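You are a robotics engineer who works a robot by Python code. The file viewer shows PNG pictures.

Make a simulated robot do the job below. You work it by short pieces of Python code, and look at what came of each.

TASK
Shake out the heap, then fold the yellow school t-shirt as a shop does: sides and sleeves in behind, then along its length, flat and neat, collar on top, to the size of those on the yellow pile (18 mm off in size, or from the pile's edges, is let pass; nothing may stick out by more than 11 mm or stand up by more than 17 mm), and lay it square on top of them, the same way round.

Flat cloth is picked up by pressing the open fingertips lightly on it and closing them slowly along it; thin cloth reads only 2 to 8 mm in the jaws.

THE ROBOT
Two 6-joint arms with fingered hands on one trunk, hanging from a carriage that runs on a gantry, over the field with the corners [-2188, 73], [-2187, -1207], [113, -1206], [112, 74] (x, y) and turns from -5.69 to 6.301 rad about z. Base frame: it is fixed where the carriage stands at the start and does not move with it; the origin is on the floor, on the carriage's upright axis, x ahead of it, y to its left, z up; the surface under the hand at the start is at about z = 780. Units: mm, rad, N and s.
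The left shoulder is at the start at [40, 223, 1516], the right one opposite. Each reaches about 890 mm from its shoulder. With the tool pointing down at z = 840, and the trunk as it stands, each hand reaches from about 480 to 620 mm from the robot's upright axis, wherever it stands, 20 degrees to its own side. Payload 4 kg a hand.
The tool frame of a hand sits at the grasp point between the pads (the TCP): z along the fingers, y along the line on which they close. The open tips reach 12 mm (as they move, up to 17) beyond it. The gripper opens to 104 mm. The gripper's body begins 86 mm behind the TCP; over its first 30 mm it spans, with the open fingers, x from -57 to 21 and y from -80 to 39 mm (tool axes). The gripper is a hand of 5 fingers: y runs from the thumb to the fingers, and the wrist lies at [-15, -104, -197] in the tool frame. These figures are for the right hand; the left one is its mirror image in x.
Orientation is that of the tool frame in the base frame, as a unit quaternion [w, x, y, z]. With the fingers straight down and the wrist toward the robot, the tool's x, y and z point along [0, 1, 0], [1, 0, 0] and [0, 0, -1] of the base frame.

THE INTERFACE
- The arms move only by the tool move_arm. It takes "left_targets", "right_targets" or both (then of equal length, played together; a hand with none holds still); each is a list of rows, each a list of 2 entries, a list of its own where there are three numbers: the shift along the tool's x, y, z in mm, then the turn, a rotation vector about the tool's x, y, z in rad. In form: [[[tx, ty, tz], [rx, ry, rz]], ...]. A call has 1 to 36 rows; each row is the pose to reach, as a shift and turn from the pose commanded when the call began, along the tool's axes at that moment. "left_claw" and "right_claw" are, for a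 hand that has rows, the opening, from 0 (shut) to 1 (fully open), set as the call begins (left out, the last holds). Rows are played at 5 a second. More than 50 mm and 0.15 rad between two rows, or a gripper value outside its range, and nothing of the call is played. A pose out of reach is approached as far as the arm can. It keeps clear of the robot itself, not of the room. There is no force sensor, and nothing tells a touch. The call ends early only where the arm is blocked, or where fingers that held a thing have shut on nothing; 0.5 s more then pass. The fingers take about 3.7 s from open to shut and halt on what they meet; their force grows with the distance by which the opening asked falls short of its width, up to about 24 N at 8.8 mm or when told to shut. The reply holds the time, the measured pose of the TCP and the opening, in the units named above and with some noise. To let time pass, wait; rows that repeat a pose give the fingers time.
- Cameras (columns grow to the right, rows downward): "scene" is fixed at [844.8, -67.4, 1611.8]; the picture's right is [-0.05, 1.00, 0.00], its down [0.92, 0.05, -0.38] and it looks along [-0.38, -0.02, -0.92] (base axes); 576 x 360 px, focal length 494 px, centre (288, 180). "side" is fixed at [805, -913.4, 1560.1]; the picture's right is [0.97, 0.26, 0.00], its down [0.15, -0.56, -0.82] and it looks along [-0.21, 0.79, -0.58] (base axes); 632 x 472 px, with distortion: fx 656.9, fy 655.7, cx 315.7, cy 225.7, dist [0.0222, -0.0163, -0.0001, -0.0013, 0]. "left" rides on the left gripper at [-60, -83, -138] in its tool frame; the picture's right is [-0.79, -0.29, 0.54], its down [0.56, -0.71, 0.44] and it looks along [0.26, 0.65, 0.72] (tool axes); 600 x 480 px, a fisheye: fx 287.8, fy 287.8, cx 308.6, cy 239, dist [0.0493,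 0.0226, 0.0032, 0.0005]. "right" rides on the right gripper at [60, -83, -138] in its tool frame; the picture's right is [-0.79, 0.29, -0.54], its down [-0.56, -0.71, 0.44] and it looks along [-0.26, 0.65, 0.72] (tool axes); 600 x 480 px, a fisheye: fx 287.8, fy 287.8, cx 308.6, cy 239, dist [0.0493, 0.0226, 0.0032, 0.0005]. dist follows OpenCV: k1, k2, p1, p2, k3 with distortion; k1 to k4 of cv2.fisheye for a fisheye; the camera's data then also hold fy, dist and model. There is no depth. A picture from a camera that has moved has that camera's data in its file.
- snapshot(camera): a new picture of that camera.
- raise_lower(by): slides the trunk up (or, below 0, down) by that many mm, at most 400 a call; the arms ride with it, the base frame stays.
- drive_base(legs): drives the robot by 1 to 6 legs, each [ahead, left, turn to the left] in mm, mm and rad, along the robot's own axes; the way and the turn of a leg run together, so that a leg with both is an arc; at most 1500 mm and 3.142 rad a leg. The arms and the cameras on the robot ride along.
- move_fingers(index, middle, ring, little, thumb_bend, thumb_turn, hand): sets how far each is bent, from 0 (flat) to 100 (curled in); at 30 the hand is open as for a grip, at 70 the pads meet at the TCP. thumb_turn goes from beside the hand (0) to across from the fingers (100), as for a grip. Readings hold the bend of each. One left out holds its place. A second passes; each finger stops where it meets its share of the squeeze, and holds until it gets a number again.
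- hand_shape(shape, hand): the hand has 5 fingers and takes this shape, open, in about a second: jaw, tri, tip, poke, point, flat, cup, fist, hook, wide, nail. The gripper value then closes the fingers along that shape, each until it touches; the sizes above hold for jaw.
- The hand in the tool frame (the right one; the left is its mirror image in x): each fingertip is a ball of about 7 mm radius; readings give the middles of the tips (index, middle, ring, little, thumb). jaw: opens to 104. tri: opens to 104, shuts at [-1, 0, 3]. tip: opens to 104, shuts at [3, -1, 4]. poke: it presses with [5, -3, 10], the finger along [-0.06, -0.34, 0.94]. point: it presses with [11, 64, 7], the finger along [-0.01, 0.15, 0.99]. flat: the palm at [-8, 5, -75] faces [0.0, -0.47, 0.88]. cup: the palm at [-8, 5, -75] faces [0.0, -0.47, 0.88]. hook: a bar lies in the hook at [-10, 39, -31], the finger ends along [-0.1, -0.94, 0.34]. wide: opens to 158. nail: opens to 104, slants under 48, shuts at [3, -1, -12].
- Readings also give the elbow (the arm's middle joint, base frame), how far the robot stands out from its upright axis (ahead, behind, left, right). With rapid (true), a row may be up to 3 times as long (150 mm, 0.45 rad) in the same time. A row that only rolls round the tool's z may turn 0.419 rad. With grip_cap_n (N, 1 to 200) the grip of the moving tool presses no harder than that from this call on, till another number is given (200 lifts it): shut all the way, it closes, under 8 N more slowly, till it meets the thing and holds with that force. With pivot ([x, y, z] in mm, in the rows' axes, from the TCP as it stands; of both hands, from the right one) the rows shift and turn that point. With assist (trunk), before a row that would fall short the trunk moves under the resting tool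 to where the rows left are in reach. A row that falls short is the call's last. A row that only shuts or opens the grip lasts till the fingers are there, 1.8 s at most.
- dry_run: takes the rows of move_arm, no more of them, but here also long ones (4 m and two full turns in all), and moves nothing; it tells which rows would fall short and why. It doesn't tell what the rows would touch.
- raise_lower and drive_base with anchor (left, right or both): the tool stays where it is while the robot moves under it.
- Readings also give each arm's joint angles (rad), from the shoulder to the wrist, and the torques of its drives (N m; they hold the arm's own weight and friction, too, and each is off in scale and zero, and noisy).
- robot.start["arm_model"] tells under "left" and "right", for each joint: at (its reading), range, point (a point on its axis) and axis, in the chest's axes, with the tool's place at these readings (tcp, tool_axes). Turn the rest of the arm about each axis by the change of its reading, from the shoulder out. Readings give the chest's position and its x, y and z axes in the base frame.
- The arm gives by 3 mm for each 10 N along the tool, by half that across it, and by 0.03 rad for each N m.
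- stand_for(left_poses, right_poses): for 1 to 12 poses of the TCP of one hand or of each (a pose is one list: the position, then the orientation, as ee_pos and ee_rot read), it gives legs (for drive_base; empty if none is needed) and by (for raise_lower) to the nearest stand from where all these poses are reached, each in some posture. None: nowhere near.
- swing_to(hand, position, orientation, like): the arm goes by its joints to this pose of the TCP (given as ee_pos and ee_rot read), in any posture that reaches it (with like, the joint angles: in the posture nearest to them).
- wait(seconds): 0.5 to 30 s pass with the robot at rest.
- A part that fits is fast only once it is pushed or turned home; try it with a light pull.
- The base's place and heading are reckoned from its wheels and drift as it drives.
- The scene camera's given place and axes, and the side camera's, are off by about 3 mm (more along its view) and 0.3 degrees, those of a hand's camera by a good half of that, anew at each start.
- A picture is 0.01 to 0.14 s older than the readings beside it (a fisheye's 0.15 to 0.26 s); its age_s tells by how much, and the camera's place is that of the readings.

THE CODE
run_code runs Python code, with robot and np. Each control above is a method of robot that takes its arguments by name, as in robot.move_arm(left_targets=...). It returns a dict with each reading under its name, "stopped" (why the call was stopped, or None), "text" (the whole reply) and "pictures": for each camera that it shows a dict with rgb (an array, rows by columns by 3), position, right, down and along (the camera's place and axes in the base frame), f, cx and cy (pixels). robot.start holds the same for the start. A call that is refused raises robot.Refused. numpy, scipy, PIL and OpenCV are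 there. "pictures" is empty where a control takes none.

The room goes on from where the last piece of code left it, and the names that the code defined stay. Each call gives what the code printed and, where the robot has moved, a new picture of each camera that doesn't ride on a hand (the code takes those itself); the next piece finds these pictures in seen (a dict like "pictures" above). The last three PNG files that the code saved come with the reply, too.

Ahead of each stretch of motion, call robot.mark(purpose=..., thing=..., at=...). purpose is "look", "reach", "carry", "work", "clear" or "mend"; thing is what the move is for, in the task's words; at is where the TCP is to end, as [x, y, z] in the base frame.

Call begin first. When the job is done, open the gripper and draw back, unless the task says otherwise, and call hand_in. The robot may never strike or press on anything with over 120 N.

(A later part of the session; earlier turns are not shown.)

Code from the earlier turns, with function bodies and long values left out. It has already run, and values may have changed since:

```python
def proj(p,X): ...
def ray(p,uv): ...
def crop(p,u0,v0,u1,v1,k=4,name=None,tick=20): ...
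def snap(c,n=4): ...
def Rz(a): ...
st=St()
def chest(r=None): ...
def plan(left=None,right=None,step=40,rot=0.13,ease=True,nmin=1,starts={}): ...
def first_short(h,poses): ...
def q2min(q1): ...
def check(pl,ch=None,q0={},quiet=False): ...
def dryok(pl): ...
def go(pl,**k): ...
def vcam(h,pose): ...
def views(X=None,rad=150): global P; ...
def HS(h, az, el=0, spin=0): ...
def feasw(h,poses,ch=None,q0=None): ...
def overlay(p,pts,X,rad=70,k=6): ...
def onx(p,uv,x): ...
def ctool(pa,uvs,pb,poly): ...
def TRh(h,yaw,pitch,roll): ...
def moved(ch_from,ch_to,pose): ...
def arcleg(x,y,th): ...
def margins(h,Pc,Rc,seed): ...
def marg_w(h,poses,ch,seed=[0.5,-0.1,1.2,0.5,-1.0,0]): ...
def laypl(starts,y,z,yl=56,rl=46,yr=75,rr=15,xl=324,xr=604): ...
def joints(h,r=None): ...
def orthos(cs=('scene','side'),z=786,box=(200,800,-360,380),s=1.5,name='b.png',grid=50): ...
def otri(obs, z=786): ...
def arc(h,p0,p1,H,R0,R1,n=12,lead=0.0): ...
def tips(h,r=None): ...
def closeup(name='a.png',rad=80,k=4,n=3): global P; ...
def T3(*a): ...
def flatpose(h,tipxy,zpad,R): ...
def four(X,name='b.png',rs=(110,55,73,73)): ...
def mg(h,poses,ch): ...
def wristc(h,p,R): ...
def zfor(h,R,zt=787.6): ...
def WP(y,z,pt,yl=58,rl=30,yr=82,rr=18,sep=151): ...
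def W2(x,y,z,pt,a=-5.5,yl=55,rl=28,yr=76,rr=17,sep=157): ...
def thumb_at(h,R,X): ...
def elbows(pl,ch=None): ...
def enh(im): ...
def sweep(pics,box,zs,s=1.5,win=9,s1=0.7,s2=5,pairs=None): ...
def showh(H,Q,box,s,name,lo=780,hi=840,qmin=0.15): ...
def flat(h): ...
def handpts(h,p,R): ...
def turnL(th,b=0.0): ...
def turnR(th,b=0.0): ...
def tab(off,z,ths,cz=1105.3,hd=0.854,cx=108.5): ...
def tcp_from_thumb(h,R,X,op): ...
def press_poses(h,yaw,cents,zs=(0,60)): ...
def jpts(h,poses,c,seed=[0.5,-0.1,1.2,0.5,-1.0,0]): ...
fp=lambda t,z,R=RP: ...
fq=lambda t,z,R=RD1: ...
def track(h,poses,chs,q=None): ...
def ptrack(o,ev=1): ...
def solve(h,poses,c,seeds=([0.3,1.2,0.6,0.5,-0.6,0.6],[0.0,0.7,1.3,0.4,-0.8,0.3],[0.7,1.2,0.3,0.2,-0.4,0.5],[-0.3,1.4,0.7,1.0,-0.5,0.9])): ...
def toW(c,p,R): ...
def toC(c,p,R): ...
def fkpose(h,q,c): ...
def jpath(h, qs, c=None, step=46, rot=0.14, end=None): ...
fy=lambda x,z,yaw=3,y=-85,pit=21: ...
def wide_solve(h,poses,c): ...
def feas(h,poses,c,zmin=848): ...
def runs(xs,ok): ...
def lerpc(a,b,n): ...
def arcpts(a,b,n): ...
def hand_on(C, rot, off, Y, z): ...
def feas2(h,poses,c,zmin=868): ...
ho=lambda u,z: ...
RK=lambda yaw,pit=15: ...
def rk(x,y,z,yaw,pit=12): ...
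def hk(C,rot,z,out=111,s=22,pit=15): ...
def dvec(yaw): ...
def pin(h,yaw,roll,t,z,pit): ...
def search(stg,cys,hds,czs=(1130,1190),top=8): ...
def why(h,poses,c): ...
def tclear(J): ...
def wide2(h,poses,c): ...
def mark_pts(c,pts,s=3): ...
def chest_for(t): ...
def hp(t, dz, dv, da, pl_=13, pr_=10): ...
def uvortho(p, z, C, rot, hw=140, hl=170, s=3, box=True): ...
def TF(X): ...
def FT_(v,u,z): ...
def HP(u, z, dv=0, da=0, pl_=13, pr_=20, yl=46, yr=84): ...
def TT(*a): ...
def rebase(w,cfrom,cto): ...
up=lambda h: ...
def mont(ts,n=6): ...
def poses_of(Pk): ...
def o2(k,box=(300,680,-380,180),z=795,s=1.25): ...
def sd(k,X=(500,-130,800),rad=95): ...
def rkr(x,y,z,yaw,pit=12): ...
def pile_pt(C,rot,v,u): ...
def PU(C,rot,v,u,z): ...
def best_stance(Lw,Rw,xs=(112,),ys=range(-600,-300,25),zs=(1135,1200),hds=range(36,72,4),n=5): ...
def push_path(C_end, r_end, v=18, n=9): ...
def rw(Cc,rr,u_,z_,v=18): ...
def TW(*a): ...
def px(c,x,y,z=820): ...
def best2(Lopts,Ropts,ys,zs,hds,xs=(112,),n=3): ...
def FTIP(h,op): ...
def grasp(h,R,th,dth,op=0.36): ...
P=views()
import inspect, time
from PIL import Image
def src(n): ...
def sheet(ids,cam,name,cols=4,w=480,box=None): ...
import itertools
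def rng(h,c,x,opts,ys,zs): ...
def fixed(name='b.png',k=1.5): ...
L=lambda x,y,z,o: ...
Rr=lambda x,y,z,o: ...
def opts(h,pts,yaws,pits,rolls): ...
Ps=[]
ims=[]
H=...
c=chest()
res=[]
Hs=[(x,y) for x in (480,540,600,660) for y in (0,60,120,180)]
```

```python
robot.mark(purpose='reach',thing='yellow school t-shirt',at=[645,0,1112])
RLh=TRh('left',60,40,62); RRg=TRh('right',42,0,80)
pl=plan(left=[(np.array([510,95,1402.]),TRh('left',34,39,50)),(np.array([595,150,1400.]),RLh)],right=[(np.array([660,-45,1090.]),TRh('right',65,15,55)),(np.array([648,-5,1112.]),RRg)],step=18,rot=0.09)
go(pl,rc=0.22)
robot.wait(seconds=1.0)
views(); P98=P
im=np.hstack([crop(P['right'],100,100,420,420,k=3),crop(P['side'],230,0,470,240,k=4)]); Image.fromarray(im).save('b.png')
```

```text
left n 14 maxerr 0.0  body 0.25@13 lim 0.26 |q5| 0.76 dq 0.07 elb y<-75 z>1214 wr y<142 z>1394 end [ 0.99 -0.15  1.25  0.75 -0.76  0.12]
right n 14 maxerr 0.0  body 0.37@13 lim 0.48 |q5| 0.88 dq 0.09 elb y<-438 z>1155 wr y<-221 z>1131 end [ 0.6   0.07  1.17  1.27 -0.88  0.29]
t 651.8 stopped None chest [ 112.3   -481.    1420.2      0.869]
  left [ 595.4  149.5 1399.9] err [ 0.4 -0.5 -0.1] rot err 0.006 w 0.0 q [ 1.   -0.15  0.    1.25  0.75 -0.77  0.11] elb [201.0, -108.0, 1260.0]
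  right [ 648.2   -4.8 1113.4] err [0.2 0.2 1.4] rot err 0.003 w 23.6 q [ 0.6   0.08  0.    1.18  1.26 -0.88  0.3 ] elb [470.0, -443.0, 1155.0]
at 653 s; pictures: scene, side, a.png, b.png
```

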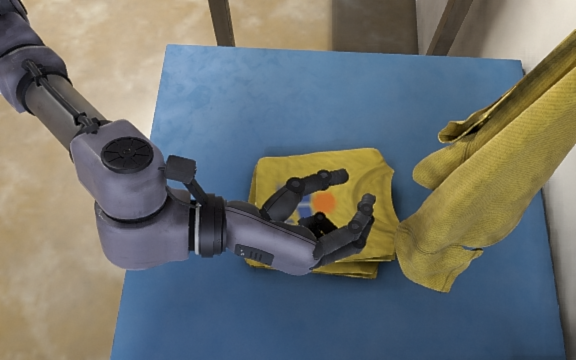

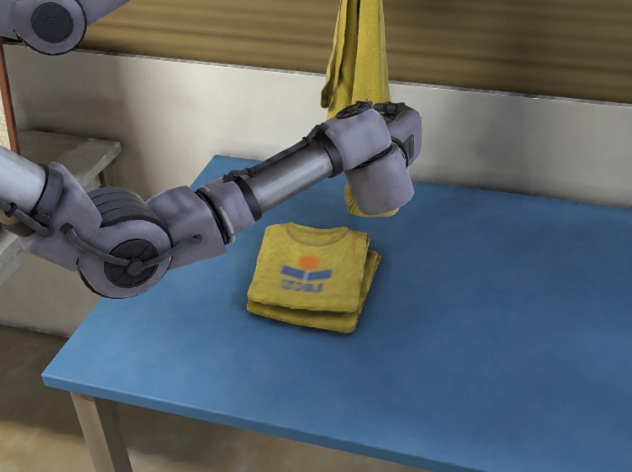

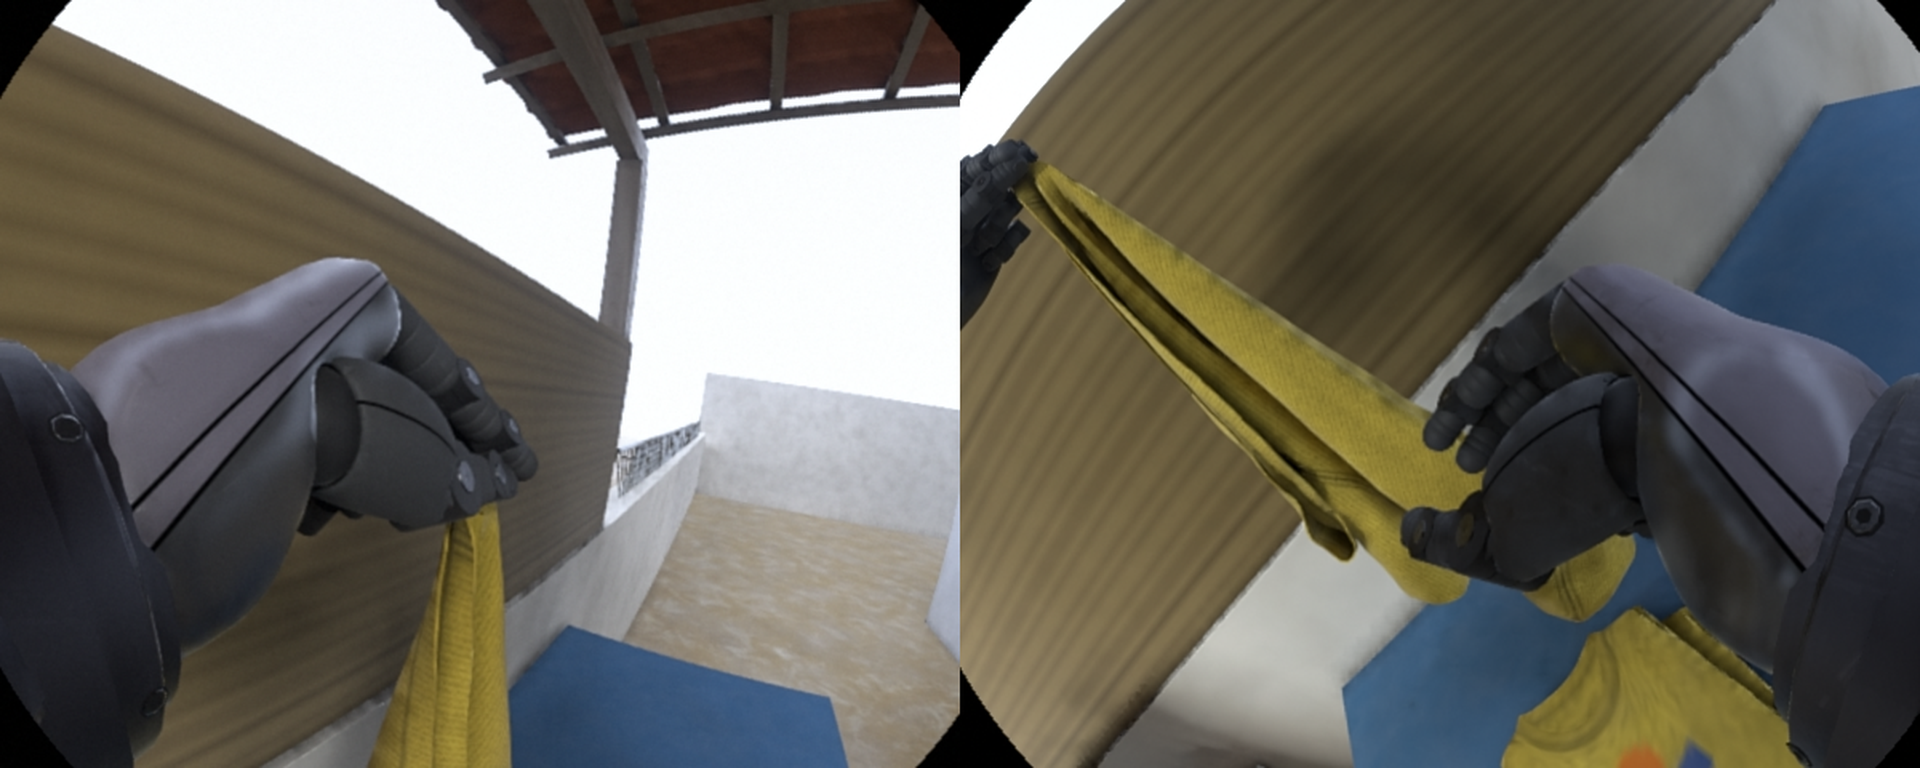

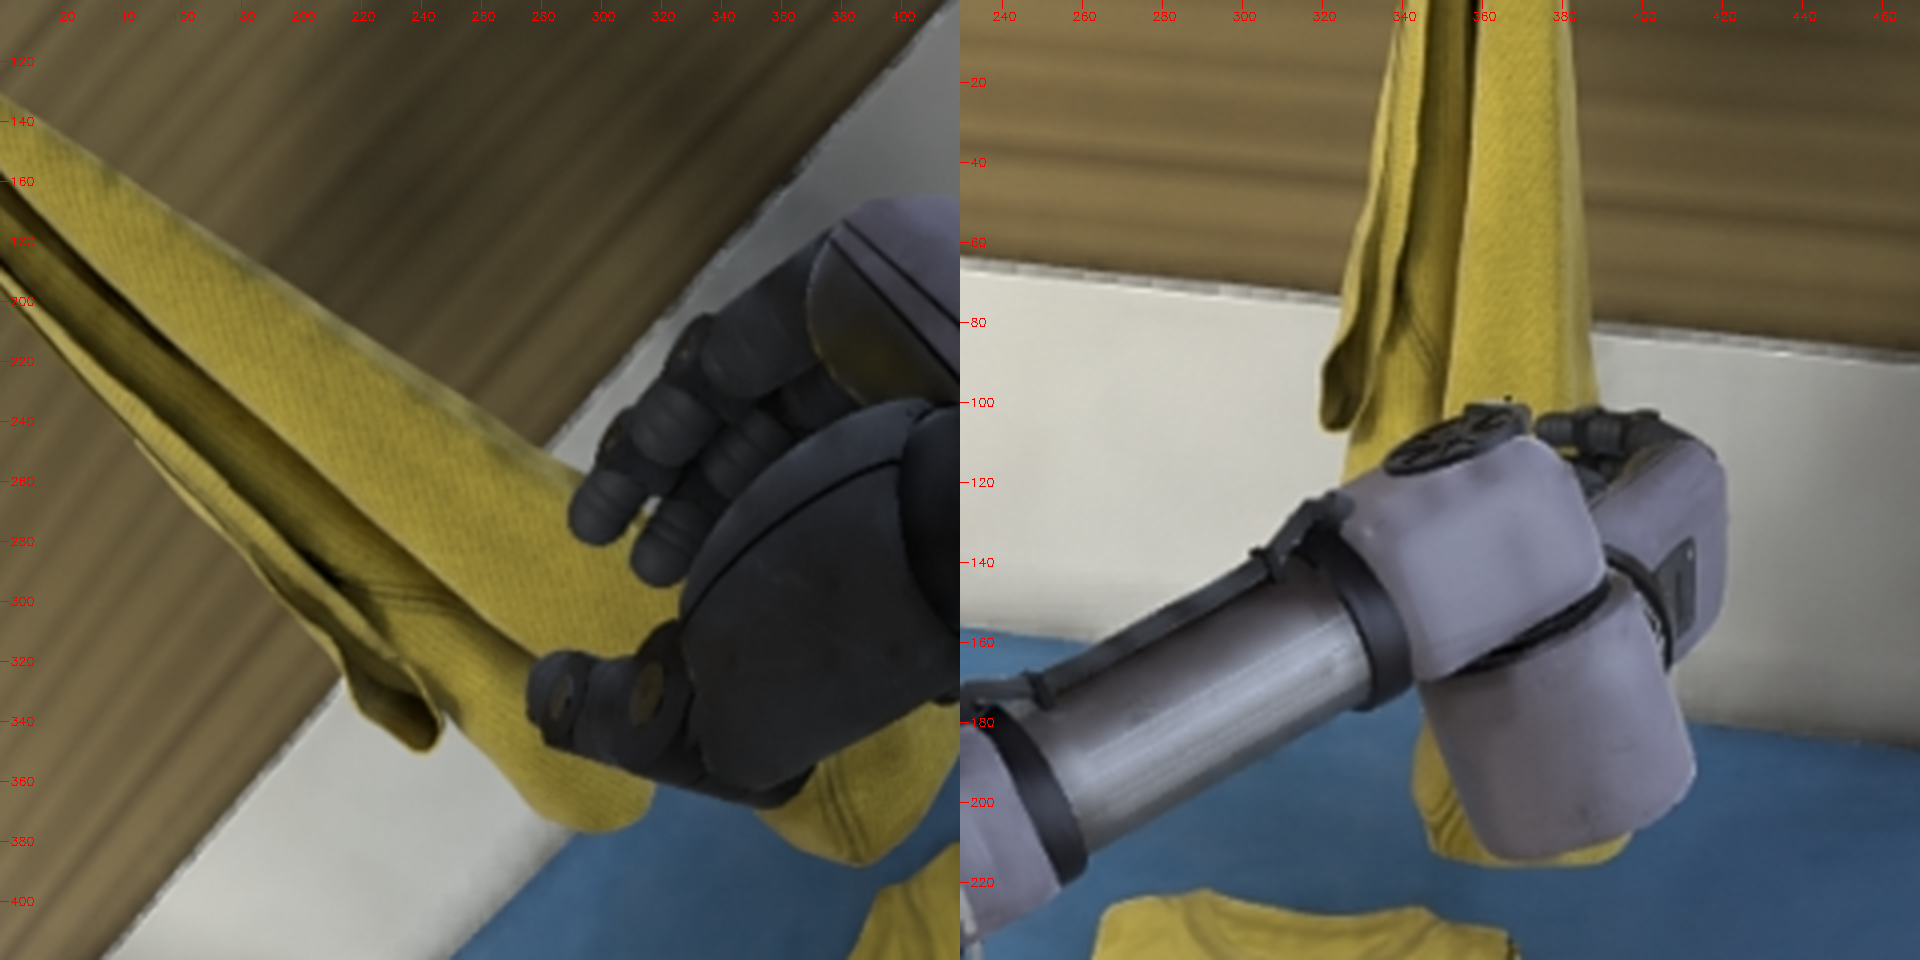

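```python
views(); P98=P
im=np.hstack([crop(P['right'],190,290,270,370,k=8),crop(P['side'],295,50,375,130,k=8),crop(P['scene'],420,90,500,170,k=8)]); Image.fromarray(im).save('b.png')
print(P['right']['position'].round())
```

```text
[ 671. -155. 1196.]
at 654 s; pictures: a.png, b.png
```

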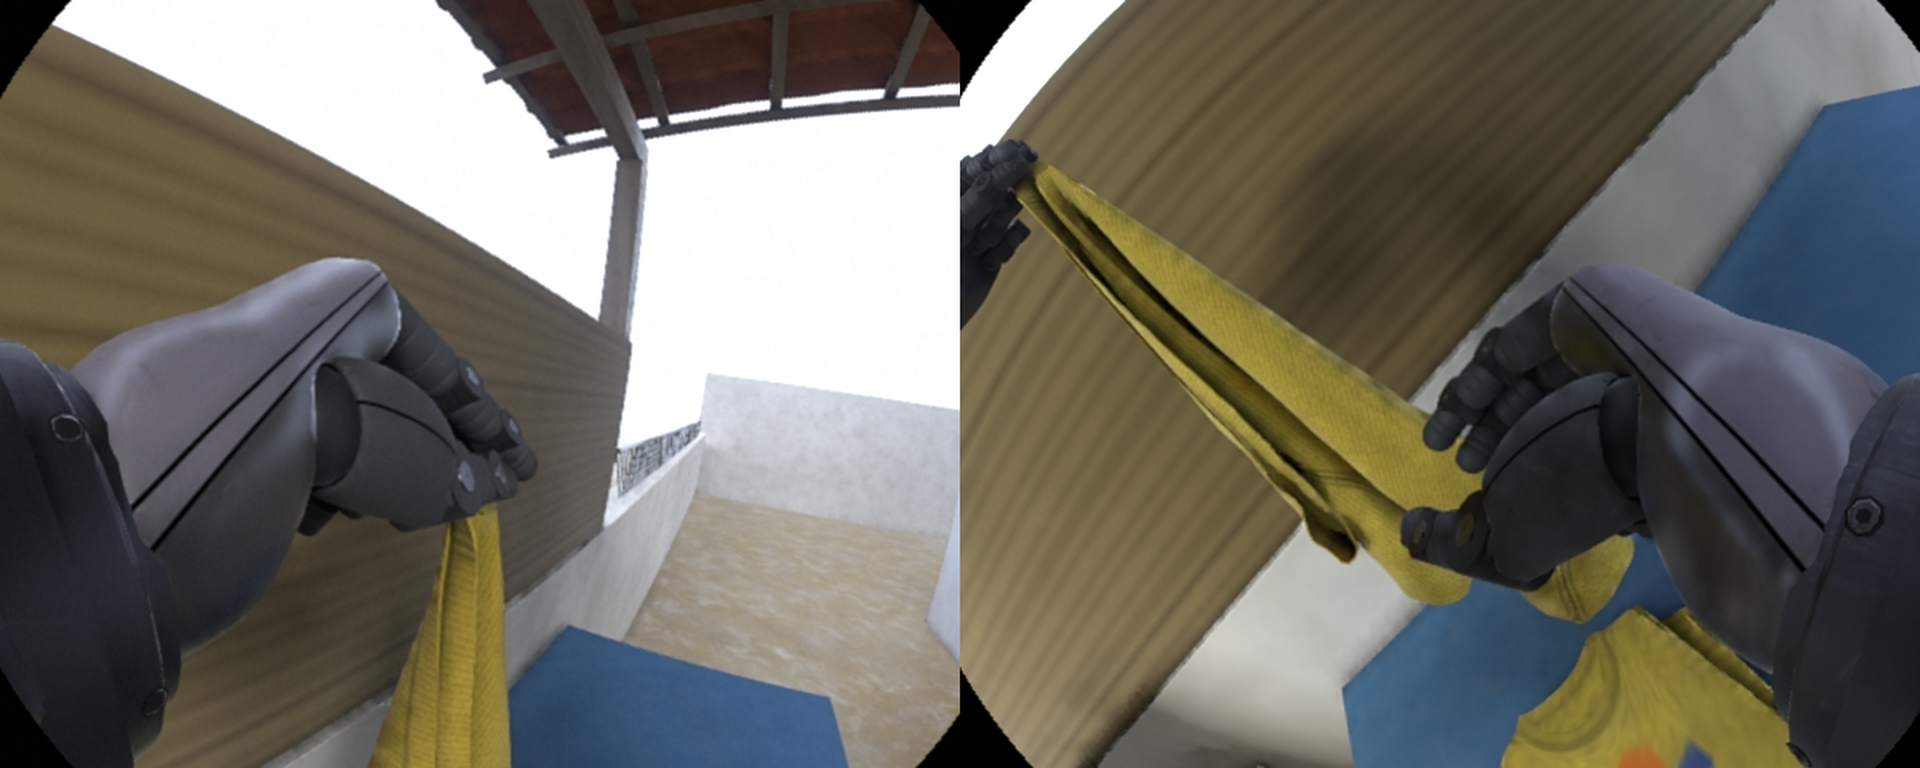

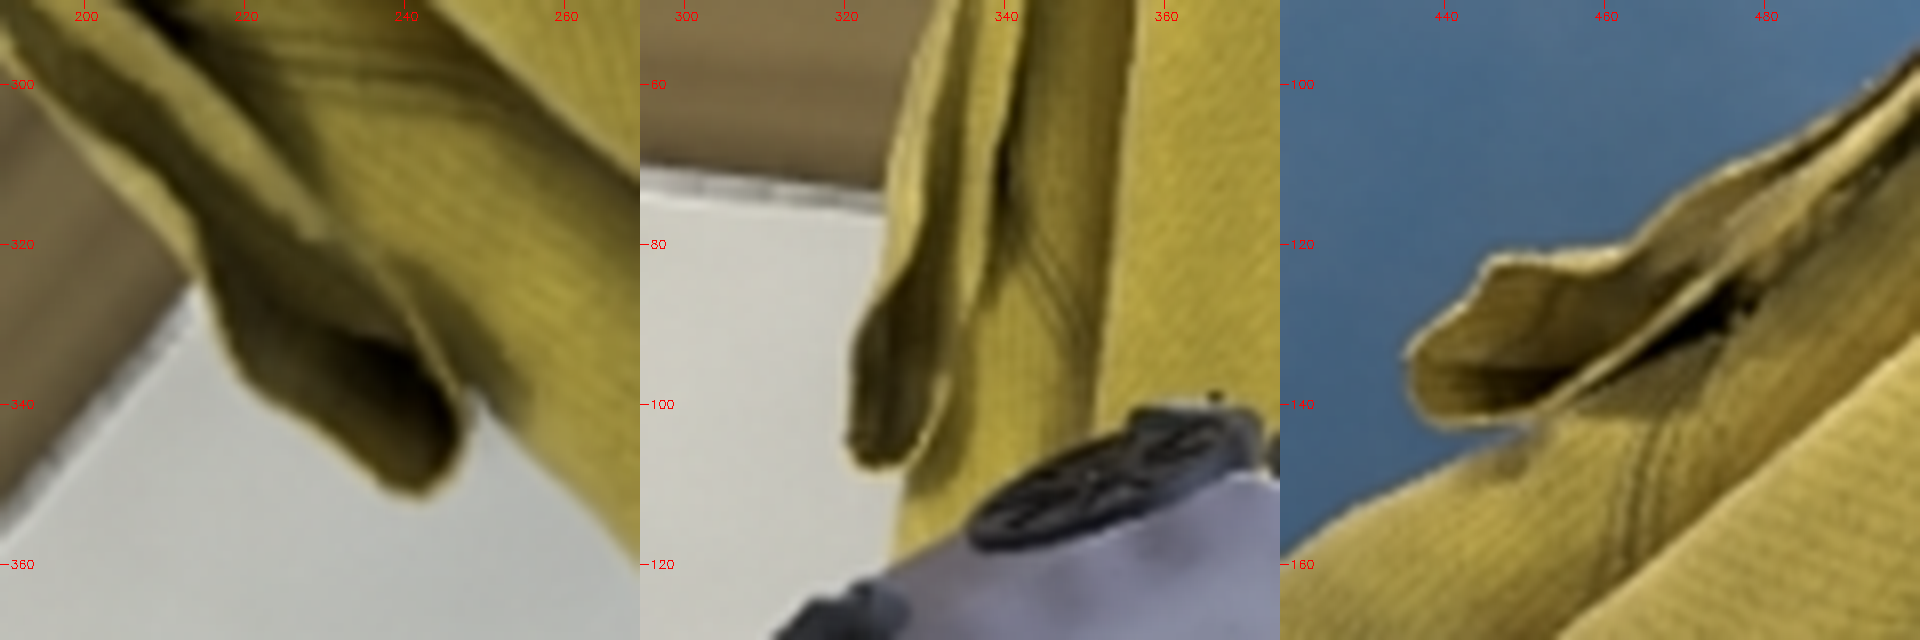

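```python
pts={'seam':[(219,337),(320.5,93),(445.5,122)],'bottom':[(241,351),(323,108),(436,137)],'upper':[(214,318),(328,81),(463,122)]}
for k,v in pts.items(): print(k,TW(('right',*v[0]),('side',*v[1]),('scene',*v[2])))
# inner rim: intersect the right camera's rim curve with the scene camera's
def curve(c,pl_): 
    pl_=np.array(pl_,float); t=np.linspace(0,len(pl_)-1,60); return np.c_[np.interp(t,range(len(pl_)),pl_[:,0]),np.interp(t,range(len(pl_)),pl_[:,1])]
cs=curve('scene',[(441,143),(452,141),(463,133),(475,123),(490,108)])
for uv in [(247,341),(243,332),(237,322),(228,311)]:
    e=[(T3(('right',*uv),('scene',*q))) for q in cs]; i=np.argmin([max(x[1]) for x in e]); print('inner',uv,e[i][0].round(),np.round(e[i][1],1),proj(P['side'],e[i][0]).round())
print('sleeve tip',TW(('right',292,376),('scene',413,176)))
print('armhole',TW(('right',250,301),('side',349,95),('scene',462,160)))
print('far shoulder',TW(('right',385,386),('scene',397,240)))
print(tips('right'))
```

```text
seam (array([ 545.4,  106. , 1093.1]), array([0.8, 1.5, 0.9]))
bottom (array([ 550.4,  100.9, 1067.2]), array([2.9, 2.1, 2.6]))
upper (array([ 553.7,  121.7, 1107.5]), array([2.9, 3.1, 0.4]))
inner (247, 341) [ 550.  127. 1055.] [0.1 0.1] [326. 109.]
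inner (243, 332) [ 560.  118. 1071.] [0. 0.] [331. 104.]
inner (237, 322) [ 568.  114. 1085.] [0. 0.] [334.  98.]
inner (228, 311) [ 572.  113. 1101.] [0.1 0.1] [337.  90.]
sleeve tip (array([ 568.8,   85.8, 1004.4]), array([10.2, 10.2]))
armhole (array([ 591.6,  123.7, 1086.9]), array([1. , 1.6, 0.9]))
far shoulder (array([614.8,  94.8, 862.8]), array([13., 13.]))
[[ 658.7   11.7 1119.6]
 [ 660.9    9.9 1102.9]
 [ 631.   -16.3 1113. ]]
at 654 s; pictures: none, as the robot has not moved
```

```python
c=chest(); res=[]
Hs=[(x,y) for x in (570,600,630,660) for y in (150,180,210,240)]
for cz in (1420,1470):
  c2=(c[0],c[1],cz,c[3])
  for yl in (66,74,82):
    ol=[(yl,p,r) for p in (25,40) for r in (55,62)]
    ml=feas2('left',[(np.array([x,y,1400.]),TRh('left',*o)) for x,y in Hs for o in ol],c2)[0].reshape(len(Hs),-1)
    for yr in (22,30,38):
      orr=[(yr,p,r) for p in (0,-20) for r in (65,80,92)]
      ps=[]
      for x,y in Hs:
        S=np.array([x,y,1400.])+Rz(np.radians(yl-60))@np.array([-50,-44,-310.])
        for o in orr:
            R=TRh('right',*o); ps+= [(S+R[:,2]*18,R),(S-R[:,2]*40,R)]
      mr=feas2('right',ps,c2)[0].reshape(len(Hs),-1,2).min(2)
      for i,(x,y) in enumerate(Hs):
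            m=mr[i]
            res.append((yl-yr,round(float(min(ml[i].max(),m.max())),2),cz,x,y,ol[ml[i].argmax()],ml[i].round(2).tolist(),orr[m.argmax()],m.round(2).tolist()))
for d in (36,44,52,60):
    rr=sorted([r for r in res if r[0]==d],key=lambda r:-r[1])
    for r_ in rr[:3]: print(r_)
```

```text
(36, 0.19, 1420, 600, 150, (66, 40, 62), [0.15, 0.19, 0.14, 0.19], (30, 0, 92), [-0.15, 0.03, 0.19, 0.04, 0.0, 0.01])
(36, 0.17, 1420, 600, 180, (74, 25, 62), [0.14, 0.17, 0.13, 0.17], (38, 0, 80), [0.12, 0.2, -1.0, 0.13, 0.16, 0.19])
(36, 0.17, 1470, 630, 150, (66, 40, 62), [0.13, 0.16, 0.12, 0.17], (30, -20, 80), [0.14, 0.09, -1.0, 0.15, 0.18, 0.09])
(44, 0.15, 1420, 630, 180, (74, 25, 62), [0.12, 0.15, 0.11, 0.15], (30, -20, 92), [0.11, 0.15, -1.0, 0.14, 0.16, 0.18])
(44, 0.15, 1470, 660, 150, (66, 40, 62), [0.11, 0.14, 0.1, 0.15], (22, -20, 65), [0.02, -1.0, -1.0, 0.15, 0.11, -1.0])
(44, 0.14, 1420, 660, 150, (66, 40, 62), [0.11, 0.14, 0.1, 0.14], (22, -20, 80), [0.1, 0.06, -0.17, 0.13, 0.14, 0.1])
(52, 0.13, 1420, 660, 180, (74, 25, 62), [0.1, 0.13, 0.09, 0.12], (22, -20, 80), [0.05, 0.01, -1.0, 0.12, 0.13, 0.03])
(52, 0.13, 1420, 570, 180, (82, 25, 62), [0.1, 0.13, 0.09, 0.13], (30, 0, 92), [-1.0, -0.01, 0.17, 0.0, -0.04, -0.02])
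(52, 0.13, 1470, 570, 180, (82, 25, 62), [0.1, 0.13, 0.09, 0.13], (30, -20, 92), [-0.08, 0.12, -1.0, 0.07, 0.1, 0.13])
(60, 0.09, 1420, 630, 180, (82, 25, 62), [0.06, 0.09, 0.05, 0.08], (22, -20, 80), [0.04, 0.01, -1.0, 0.1, 0.11, 0.04])
(60, 0.07, 1420, 660, 180, (82, 25, 62), [0.05, 0.07, 0.05, -0.0], (22, -20, 80), [0.07, 0.02, -1.0, 0.13, 0.15, 0.04])
(60, 0.07, 1470, 600, 180, (82, 25, 62), [0.08, 0.11, 0.07, 0.1], (22, -20, 65), [-0.13, -0.02, -1.0, 0.07, 0.06, 0.02])
at 654 s; pictures: none, as the robot has not moved
```

```python
robot.mark(purpose='reach',thing='yellow school t-shirt',at=[614,68,1090])
RLh=TRh('left',74,40,62); RRg=TRh('right',28,-8,85)
pl=plan(left=[(np.array([630,180,1400.]),RLh)],right=[(np.array([614,68,1090.]),RRg)],step=10,rot=0.035)
go(pl)
robot.wait(seconds=1.5)
views(); P99=P
im=np.hstack([crop(P['right'],220,210,380,370,k=4),crop(P['side'],320,40,420,140,k=6)[:600].repeat(1,0) if False else np.array(Image.fromarray(crop(P['side'],320,40,420,140,k=6)).resize((640,640))),np.array(Image.fromarray(crop(P['scene'],400,110,520,230,k=5)).resize((640,640)))]); Image.fromarray(im).save('b.png')
```

```text
left n 10 maxerr 0.0  body 0.15@9 lim 0.15 |q5| 0.48 dq 0.06 elb y<-110 z>1261 wr y<126 z>1394 end [ 1.06 -0.25  1.04  0.33 -0.48  0.34]
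right n 10 maxerr 0.0  body 0.14@9 lim 0.25 |q5| 0.55 dq 0.04 elb y<-395 z>1151 wr y<-155 z>1107 end [ 0.6  -0.15  1.08  0.94 -0.55  0.55]
t 656.7 stopped None chest [ 112.3   -481.    1420.2      0.869]
  left [ 630.7  178.8 1399.7] err [ 0.7 -1.2 -0.3] rot err 0.008 w 0.0 q [ 1.06 -0.26  0.    1.04  0.34 -0.49  0.34] elb [232.0, -129.0, 1285.0]
  right [ 613.8   68.  1090.6] err [-0.2  0.   0.6] rot err 0.007 w 23.6 q [ 0.6  -0.15  0.    1.08  0.96 -0.56  0.55] elb [409.0, -395.0, 1156.0]
at 658 s; pictures: scene, side, a.png, b.png
```

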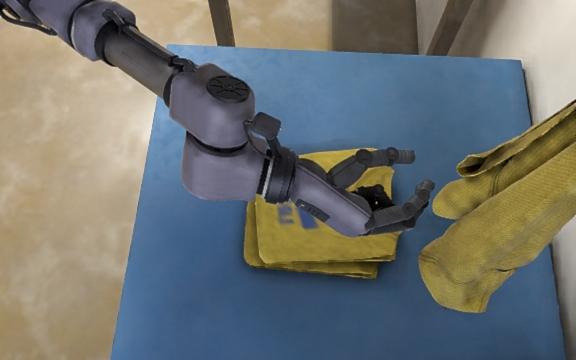

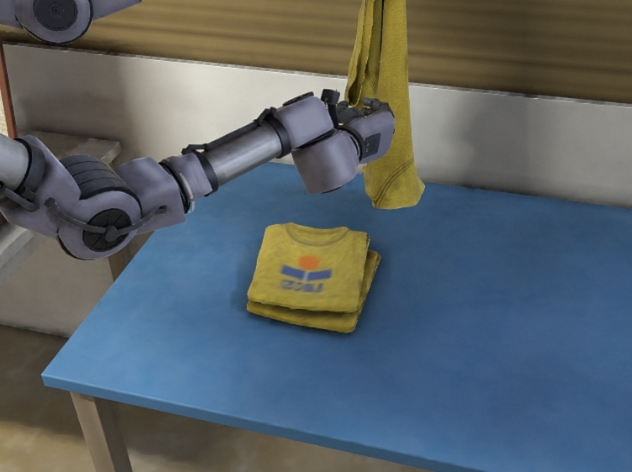

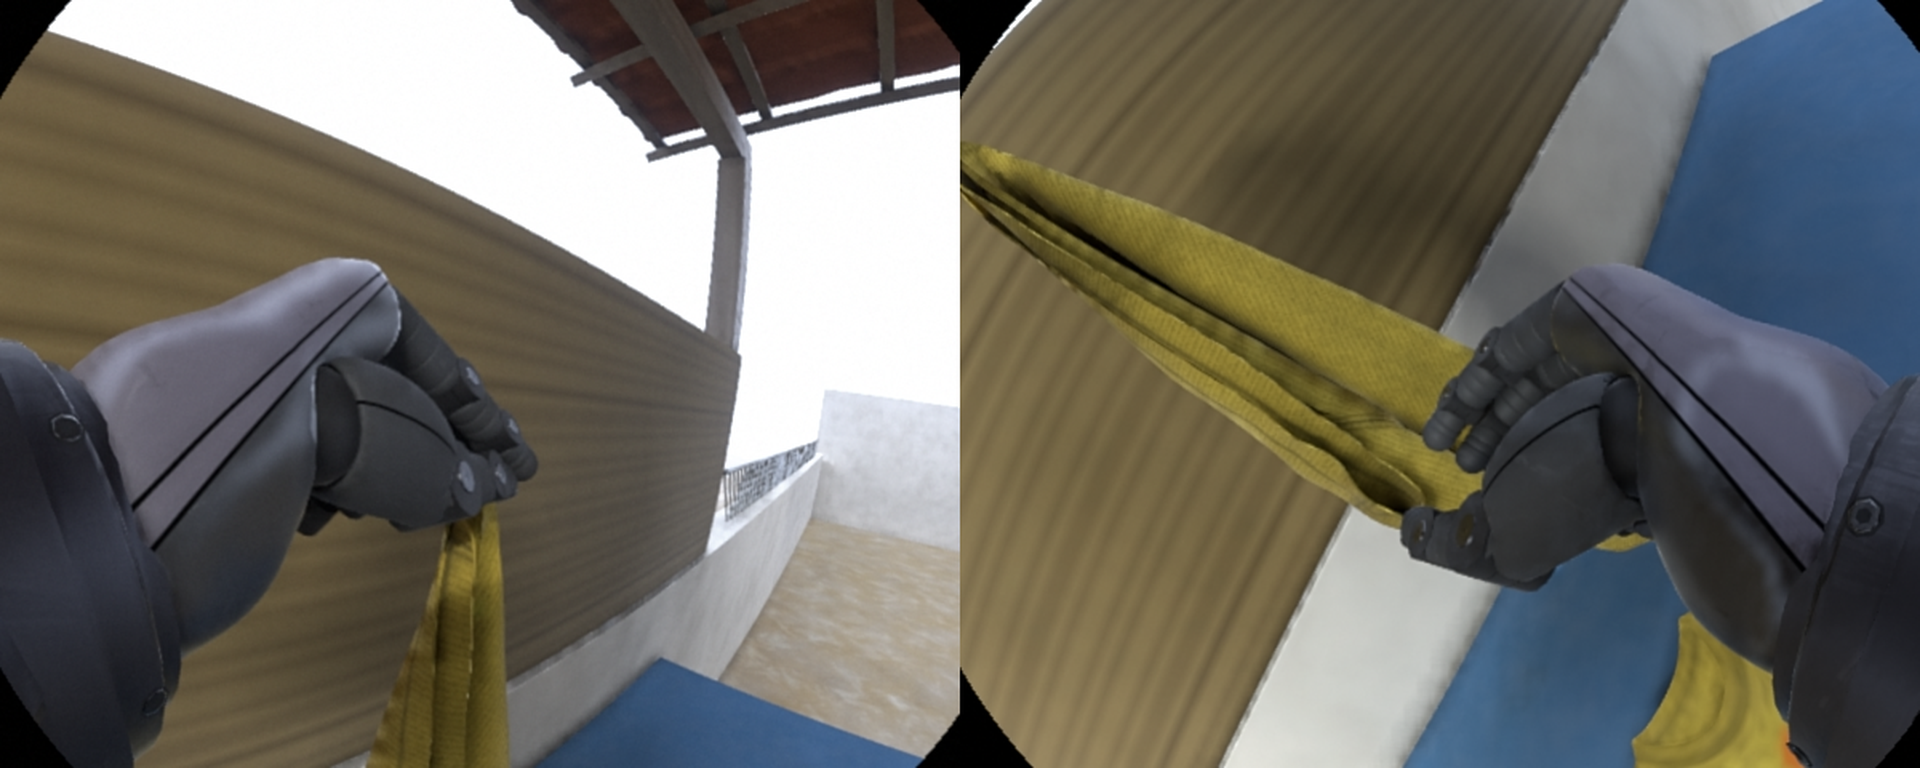

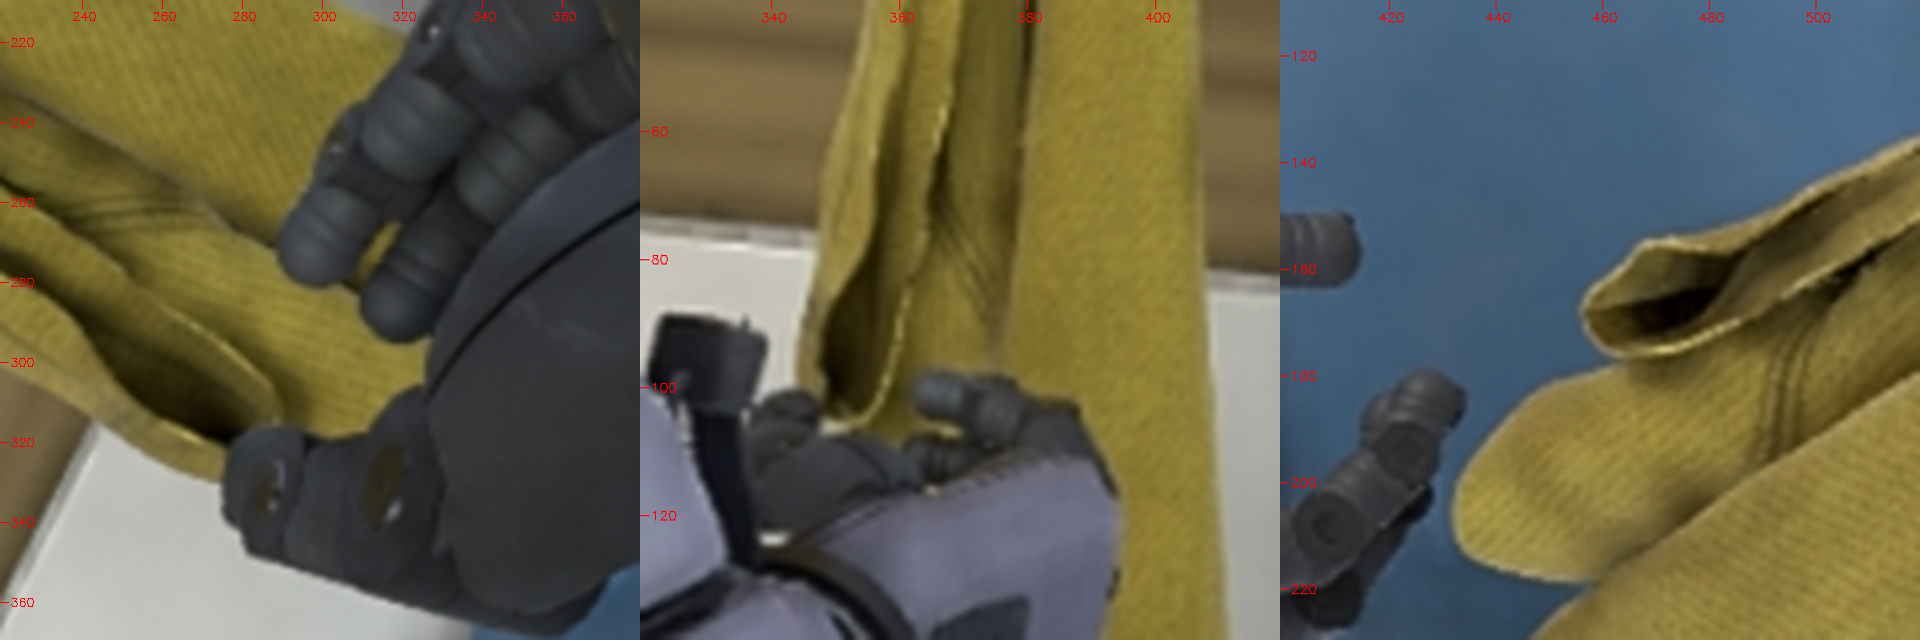

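```python
print('seam',TW(('right',252,309),('side',348,91),('scene',467,155)))
print('bottom',TW(('side',352,106),('scene',457,169)))
cs=curve('scene',[(462,176),(472,175),(485,169),(500,160),(515,151)])
for uv in [(287,305),(272,291),(258,283),(245,271)]:
    e=[(T3(('right',*uv),('scene',*q))) for q in cs]; i=np.argmin([max(x[1]) for x in e]); print('inner',uv,e[i][0].round(),np.round(e[i][1],1),proj(P['side'],e[i][0]).round())
cs=curve('scene',[(457,167),(467,155),(483,153),(500,143),(515,137)])
for uv in [(275,321),(262,314),(246,302),(238,291),(225,281)]:
    e=[(T3(('right',*uv),('scene',*q))) for q in cs]; i=np.argmin([max(x[1]) for x in e]); print('outer',uv,e[i][0].round(),np.round(e[i][1],1),proj(P['side'],e[i][0]).round())
print(tips('right'),P['right']['position'].round())
crop(P['right'],190,230,330,350,k=8,name='b.png')
```

```text
seam (array([ 588.4,  127.6, 1093.4]), array([0.3, 0.5, 0.6]))
bottom (array([ 596.7,  122.9, 1069.1]), array([0.4, 0.4]))
inner (287, 305) [ 603.  134. 1065.] [0. 0.] [356. 106.]
inner (272, 291) [ 607.  138. 1081.] [0.1 0.1] [360.  97.]
inner (258, 283) [ 608.  142. 1094.] [0.2 0.2] [361.  89.]
inner (245, 271) [ 612.  141. 1108.] [0.2 0.2] [363.  82.]
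outer (275, 321) [ 587.  129. 1070.] [0.2 0.2] [347. 103.]
outer (262, 314) [ 588.  128. 1084.] [0.2 0.2] [348.  96.]
outer (246, 302) [ 591.  131. 1099.] [0. 0.] [350.  88.]
outer (238, 291) [ 596.  128. 1110.] [0. 0.] [353.  83.]
outer (225, 281) [ 598.  137. 1120.] [0.1 0.1] [355.  75.]
[[ 628.8   81.4 1094.5]
 [ 627.8   79.3 1077.8]
 [ 594.5   61.  1093.4]] [ 613.  -84. 1173.]
at 658 s; pictures: b.png
```

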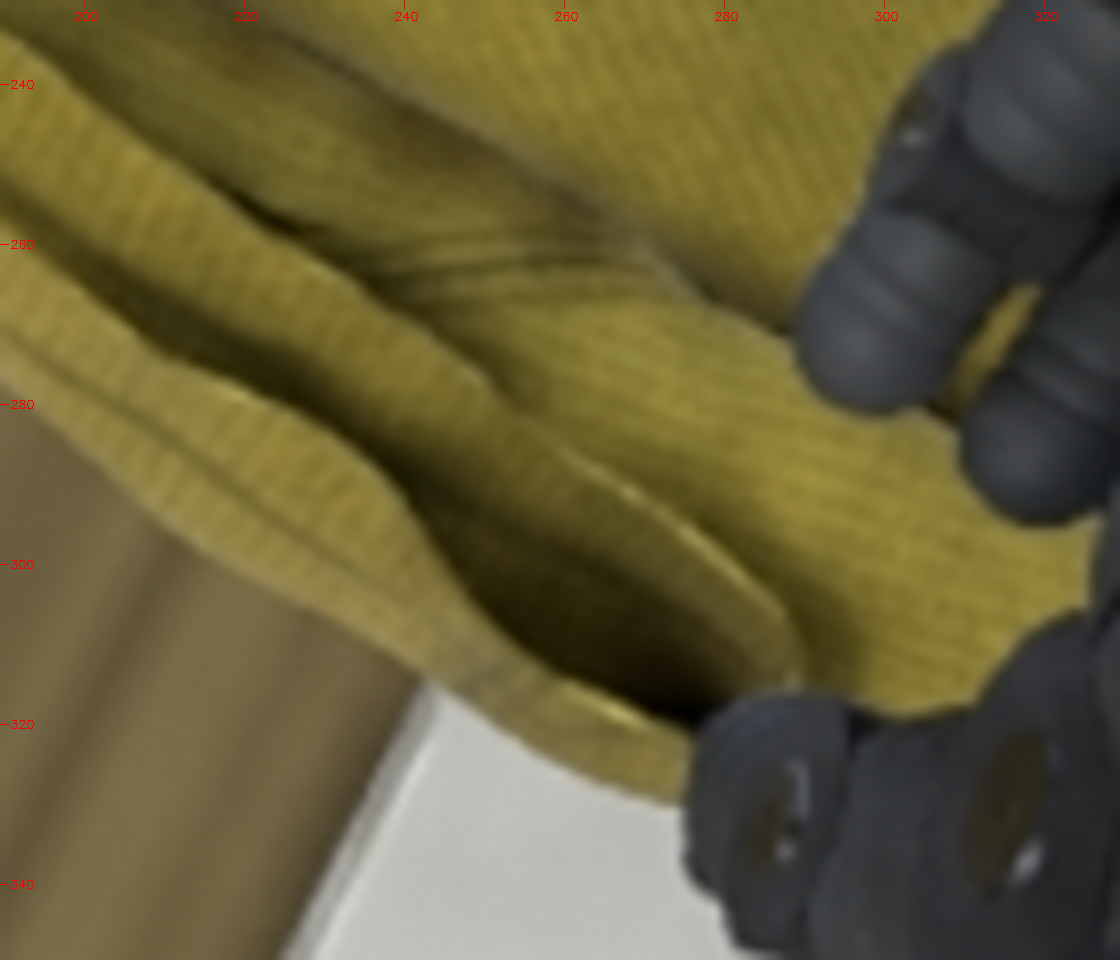

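```python
off=tips('right')[:2].mean(0)-np.array(st.r['right_ee_pos']); print(off)
ax=np.array([np.cos(np.radians(121)),np.sin(np.radians(121)),0]); G=np.array([598,134.5,1089.5])
robot.mark(purpose='reach',thing='yellow school t-shirt',at=(G+ax*18-off).round().tolist())
go(plan(right=[(G-ax*25-off,RRg),(G+ax*18-off,RRg)],step=12))
views(); P100=P
im=np.hstack([crop(P['right'],220,210,380,370,k=4),np.array(Image.fromarray(crop(P['side'],310,40,410,140,k=6)).resize((640,640))),np.array(Image.fromarray(crop(P['scene'],410,100,530,220,k=5)).resize((640,640)))]); Image.fromarray(im).save('b.png')
```

```text
[14.5  12.35 -4.45]
right n 8 maxerr 0.0  body 0.10@5 lim 0.15 |q5| 0.40 dq 0.06 elb y<-344 z>1159 wr y<-86 z>1108 end [ 0.78 -0.25  0.75  1.04 -0.4   0.39]
t 660.4 stopped None chest [ 112.2   -481.    1420.2      0.869]
  left [ 630.6  178.7 1399.5] err [ 0.6 -1.3 -0.5] rot err 0.006 w 0.0 q [ 1.06 -0.26  0.    1.04  0.33 -0.49  0.34] elb [232.0, -129.0, 1285.0]
  right [ 573.9  137.8 1095. ] err [-0.3  0.2  1.1] rot err 0.008 w 23.6 q [ 0.78 -0.25  0.    0.75  1.04 -0.4   0.38] elb [410.0, -344.0, 1205.0]
at 661 s; pictures: scene, side, a.png, b.png
```

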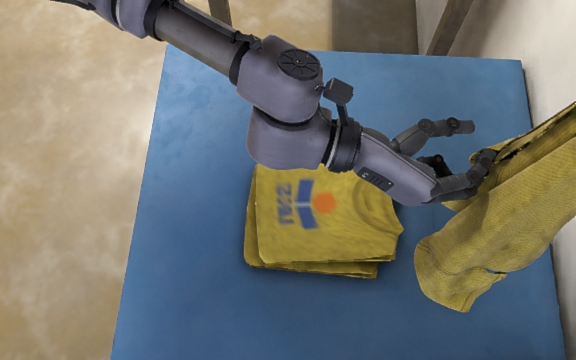

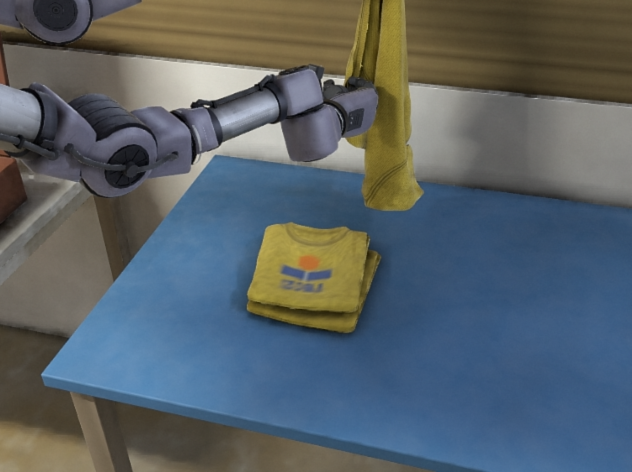

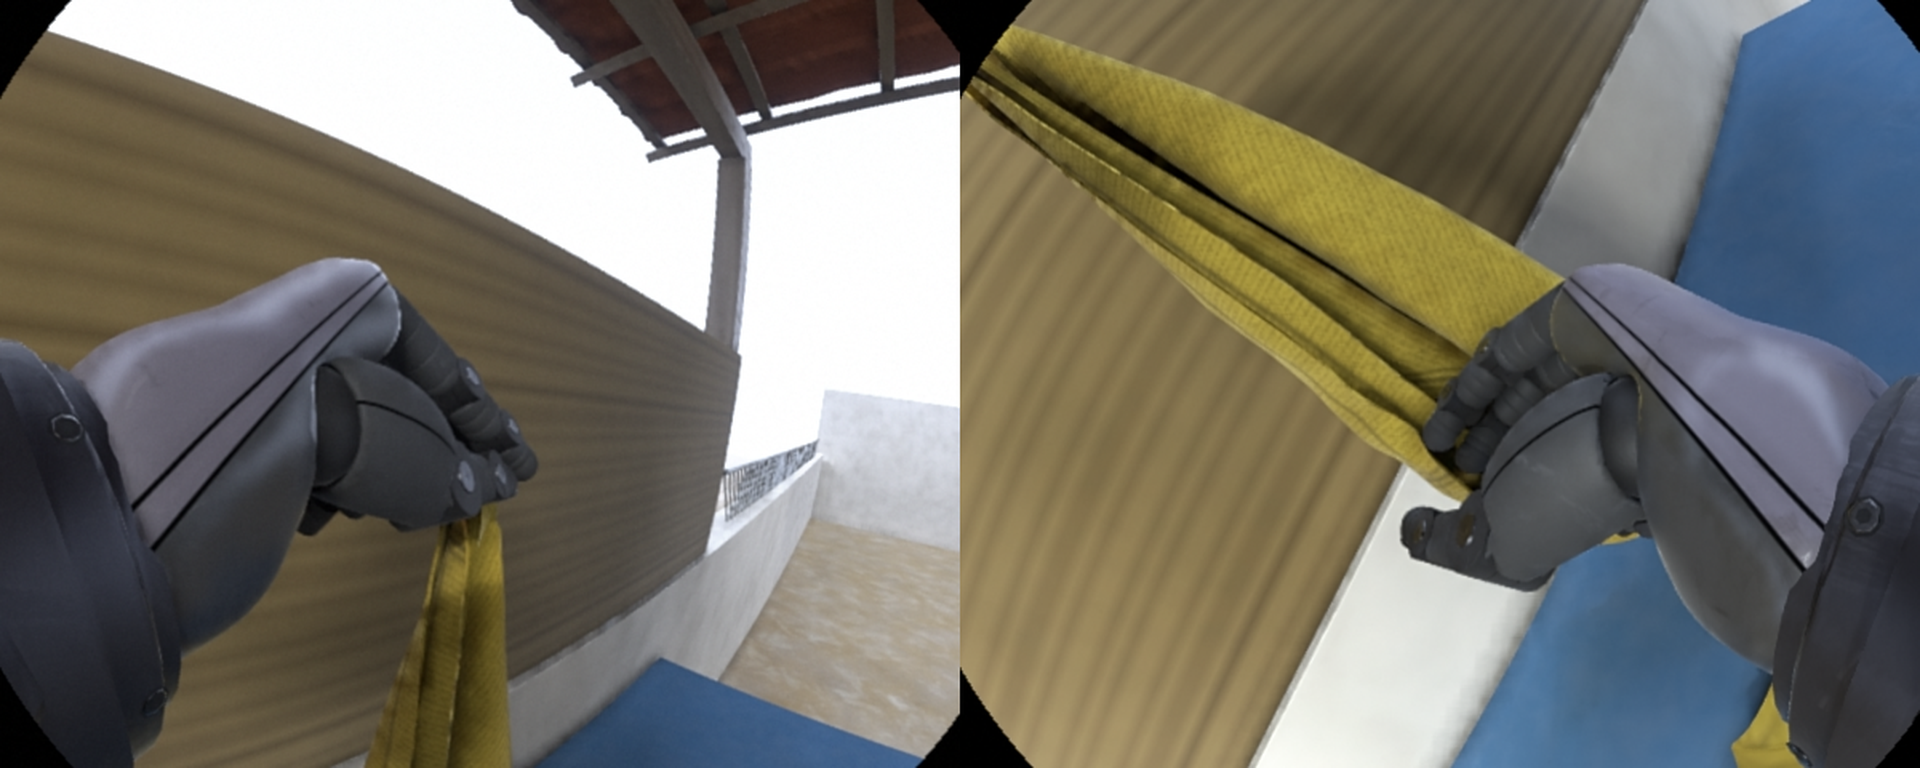

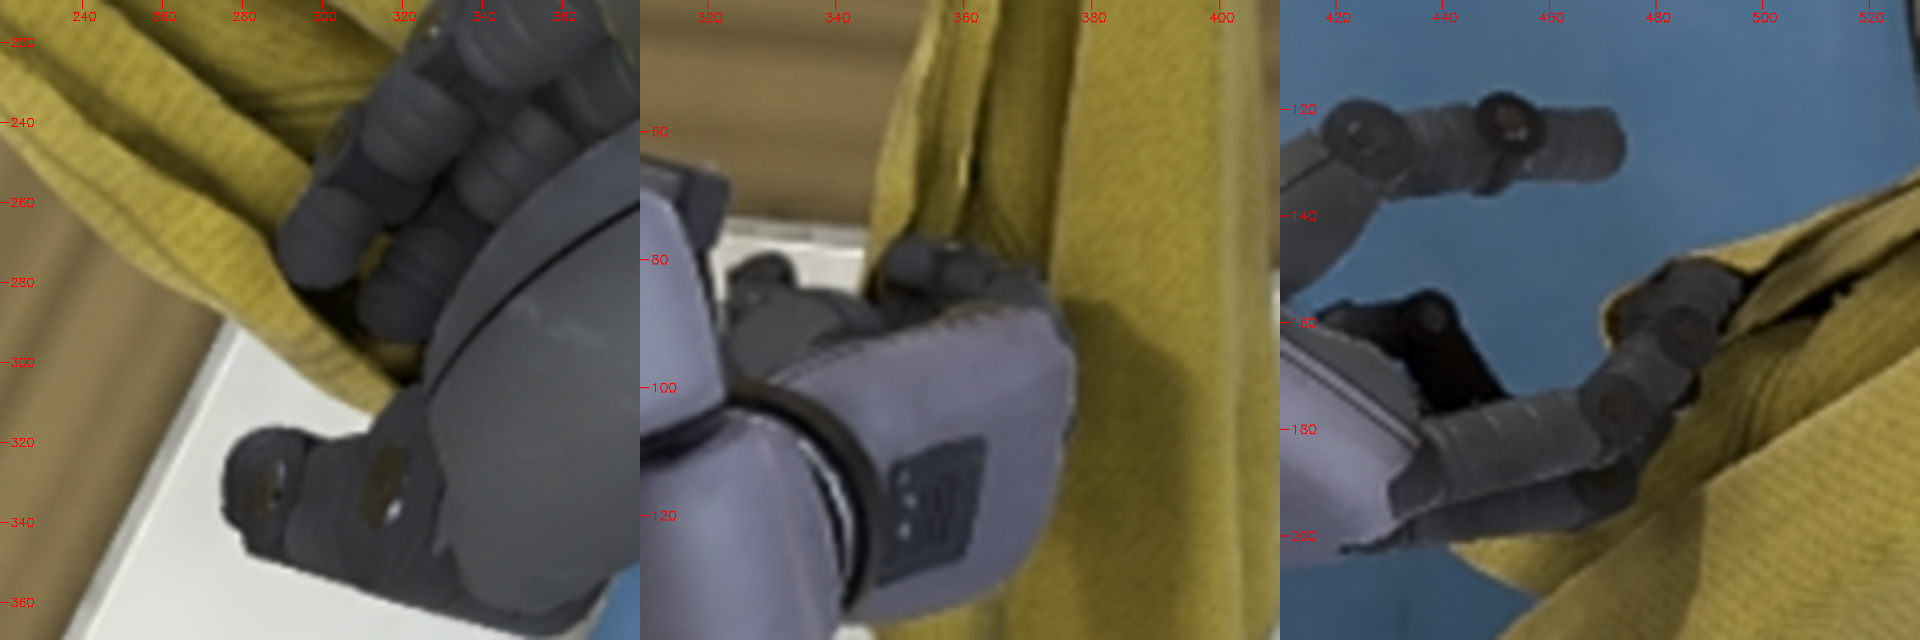

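```python
p=st.cmd['right'][0]+np.array([-16,9,1.5])
go(plan(right=[(p,RRg)],step=7,ease=False))
views(); P101=P
im=np.hstack([crop(P['right'],220,210,380,370,k=4),np.array(Image.fromarray(crop(P['side'],300,40,400,140,k=6)).resize((640,640))),np.array(Image.fromarray(crop(P['scene'],420,90,540,210,k=5)).resize((640,640)))]); Image.fromarray(im).save('b.png')
```

```text
right n 3 maxerr 0.0  body 0.08@2 lim 0.12 |q5| 0.37 dq 0.02 elb y<-338 z>1205 wr y<-77 z>1111 end [ 0.78 -0.28  0.75  1.   -0.37  0.4 ]
t 662.3 stopped None chest [ 112.4   -480.9   1420.2      0.869]
  left [ 630.7  178.8 1399.7] err [ 0.7 -1.2 -0.3] rot err 0.006 w 0.0 q [ 1.06 -0.26  0.    1.04  0.33 -0.49  0.34] elb [232.0, -129.0, 1285.0]
  right [ 558.5  147.  1096.9] err [0.3 0.4 1.5] rot err 0.007 w 23.6 q [ 0.78 -0.28  0.    0.74  1.01 -0.38  0.4 ] elb [401.0, -338.0, 1208.0]
at 662 s; pictures: scene, side, a.png, b.png
```

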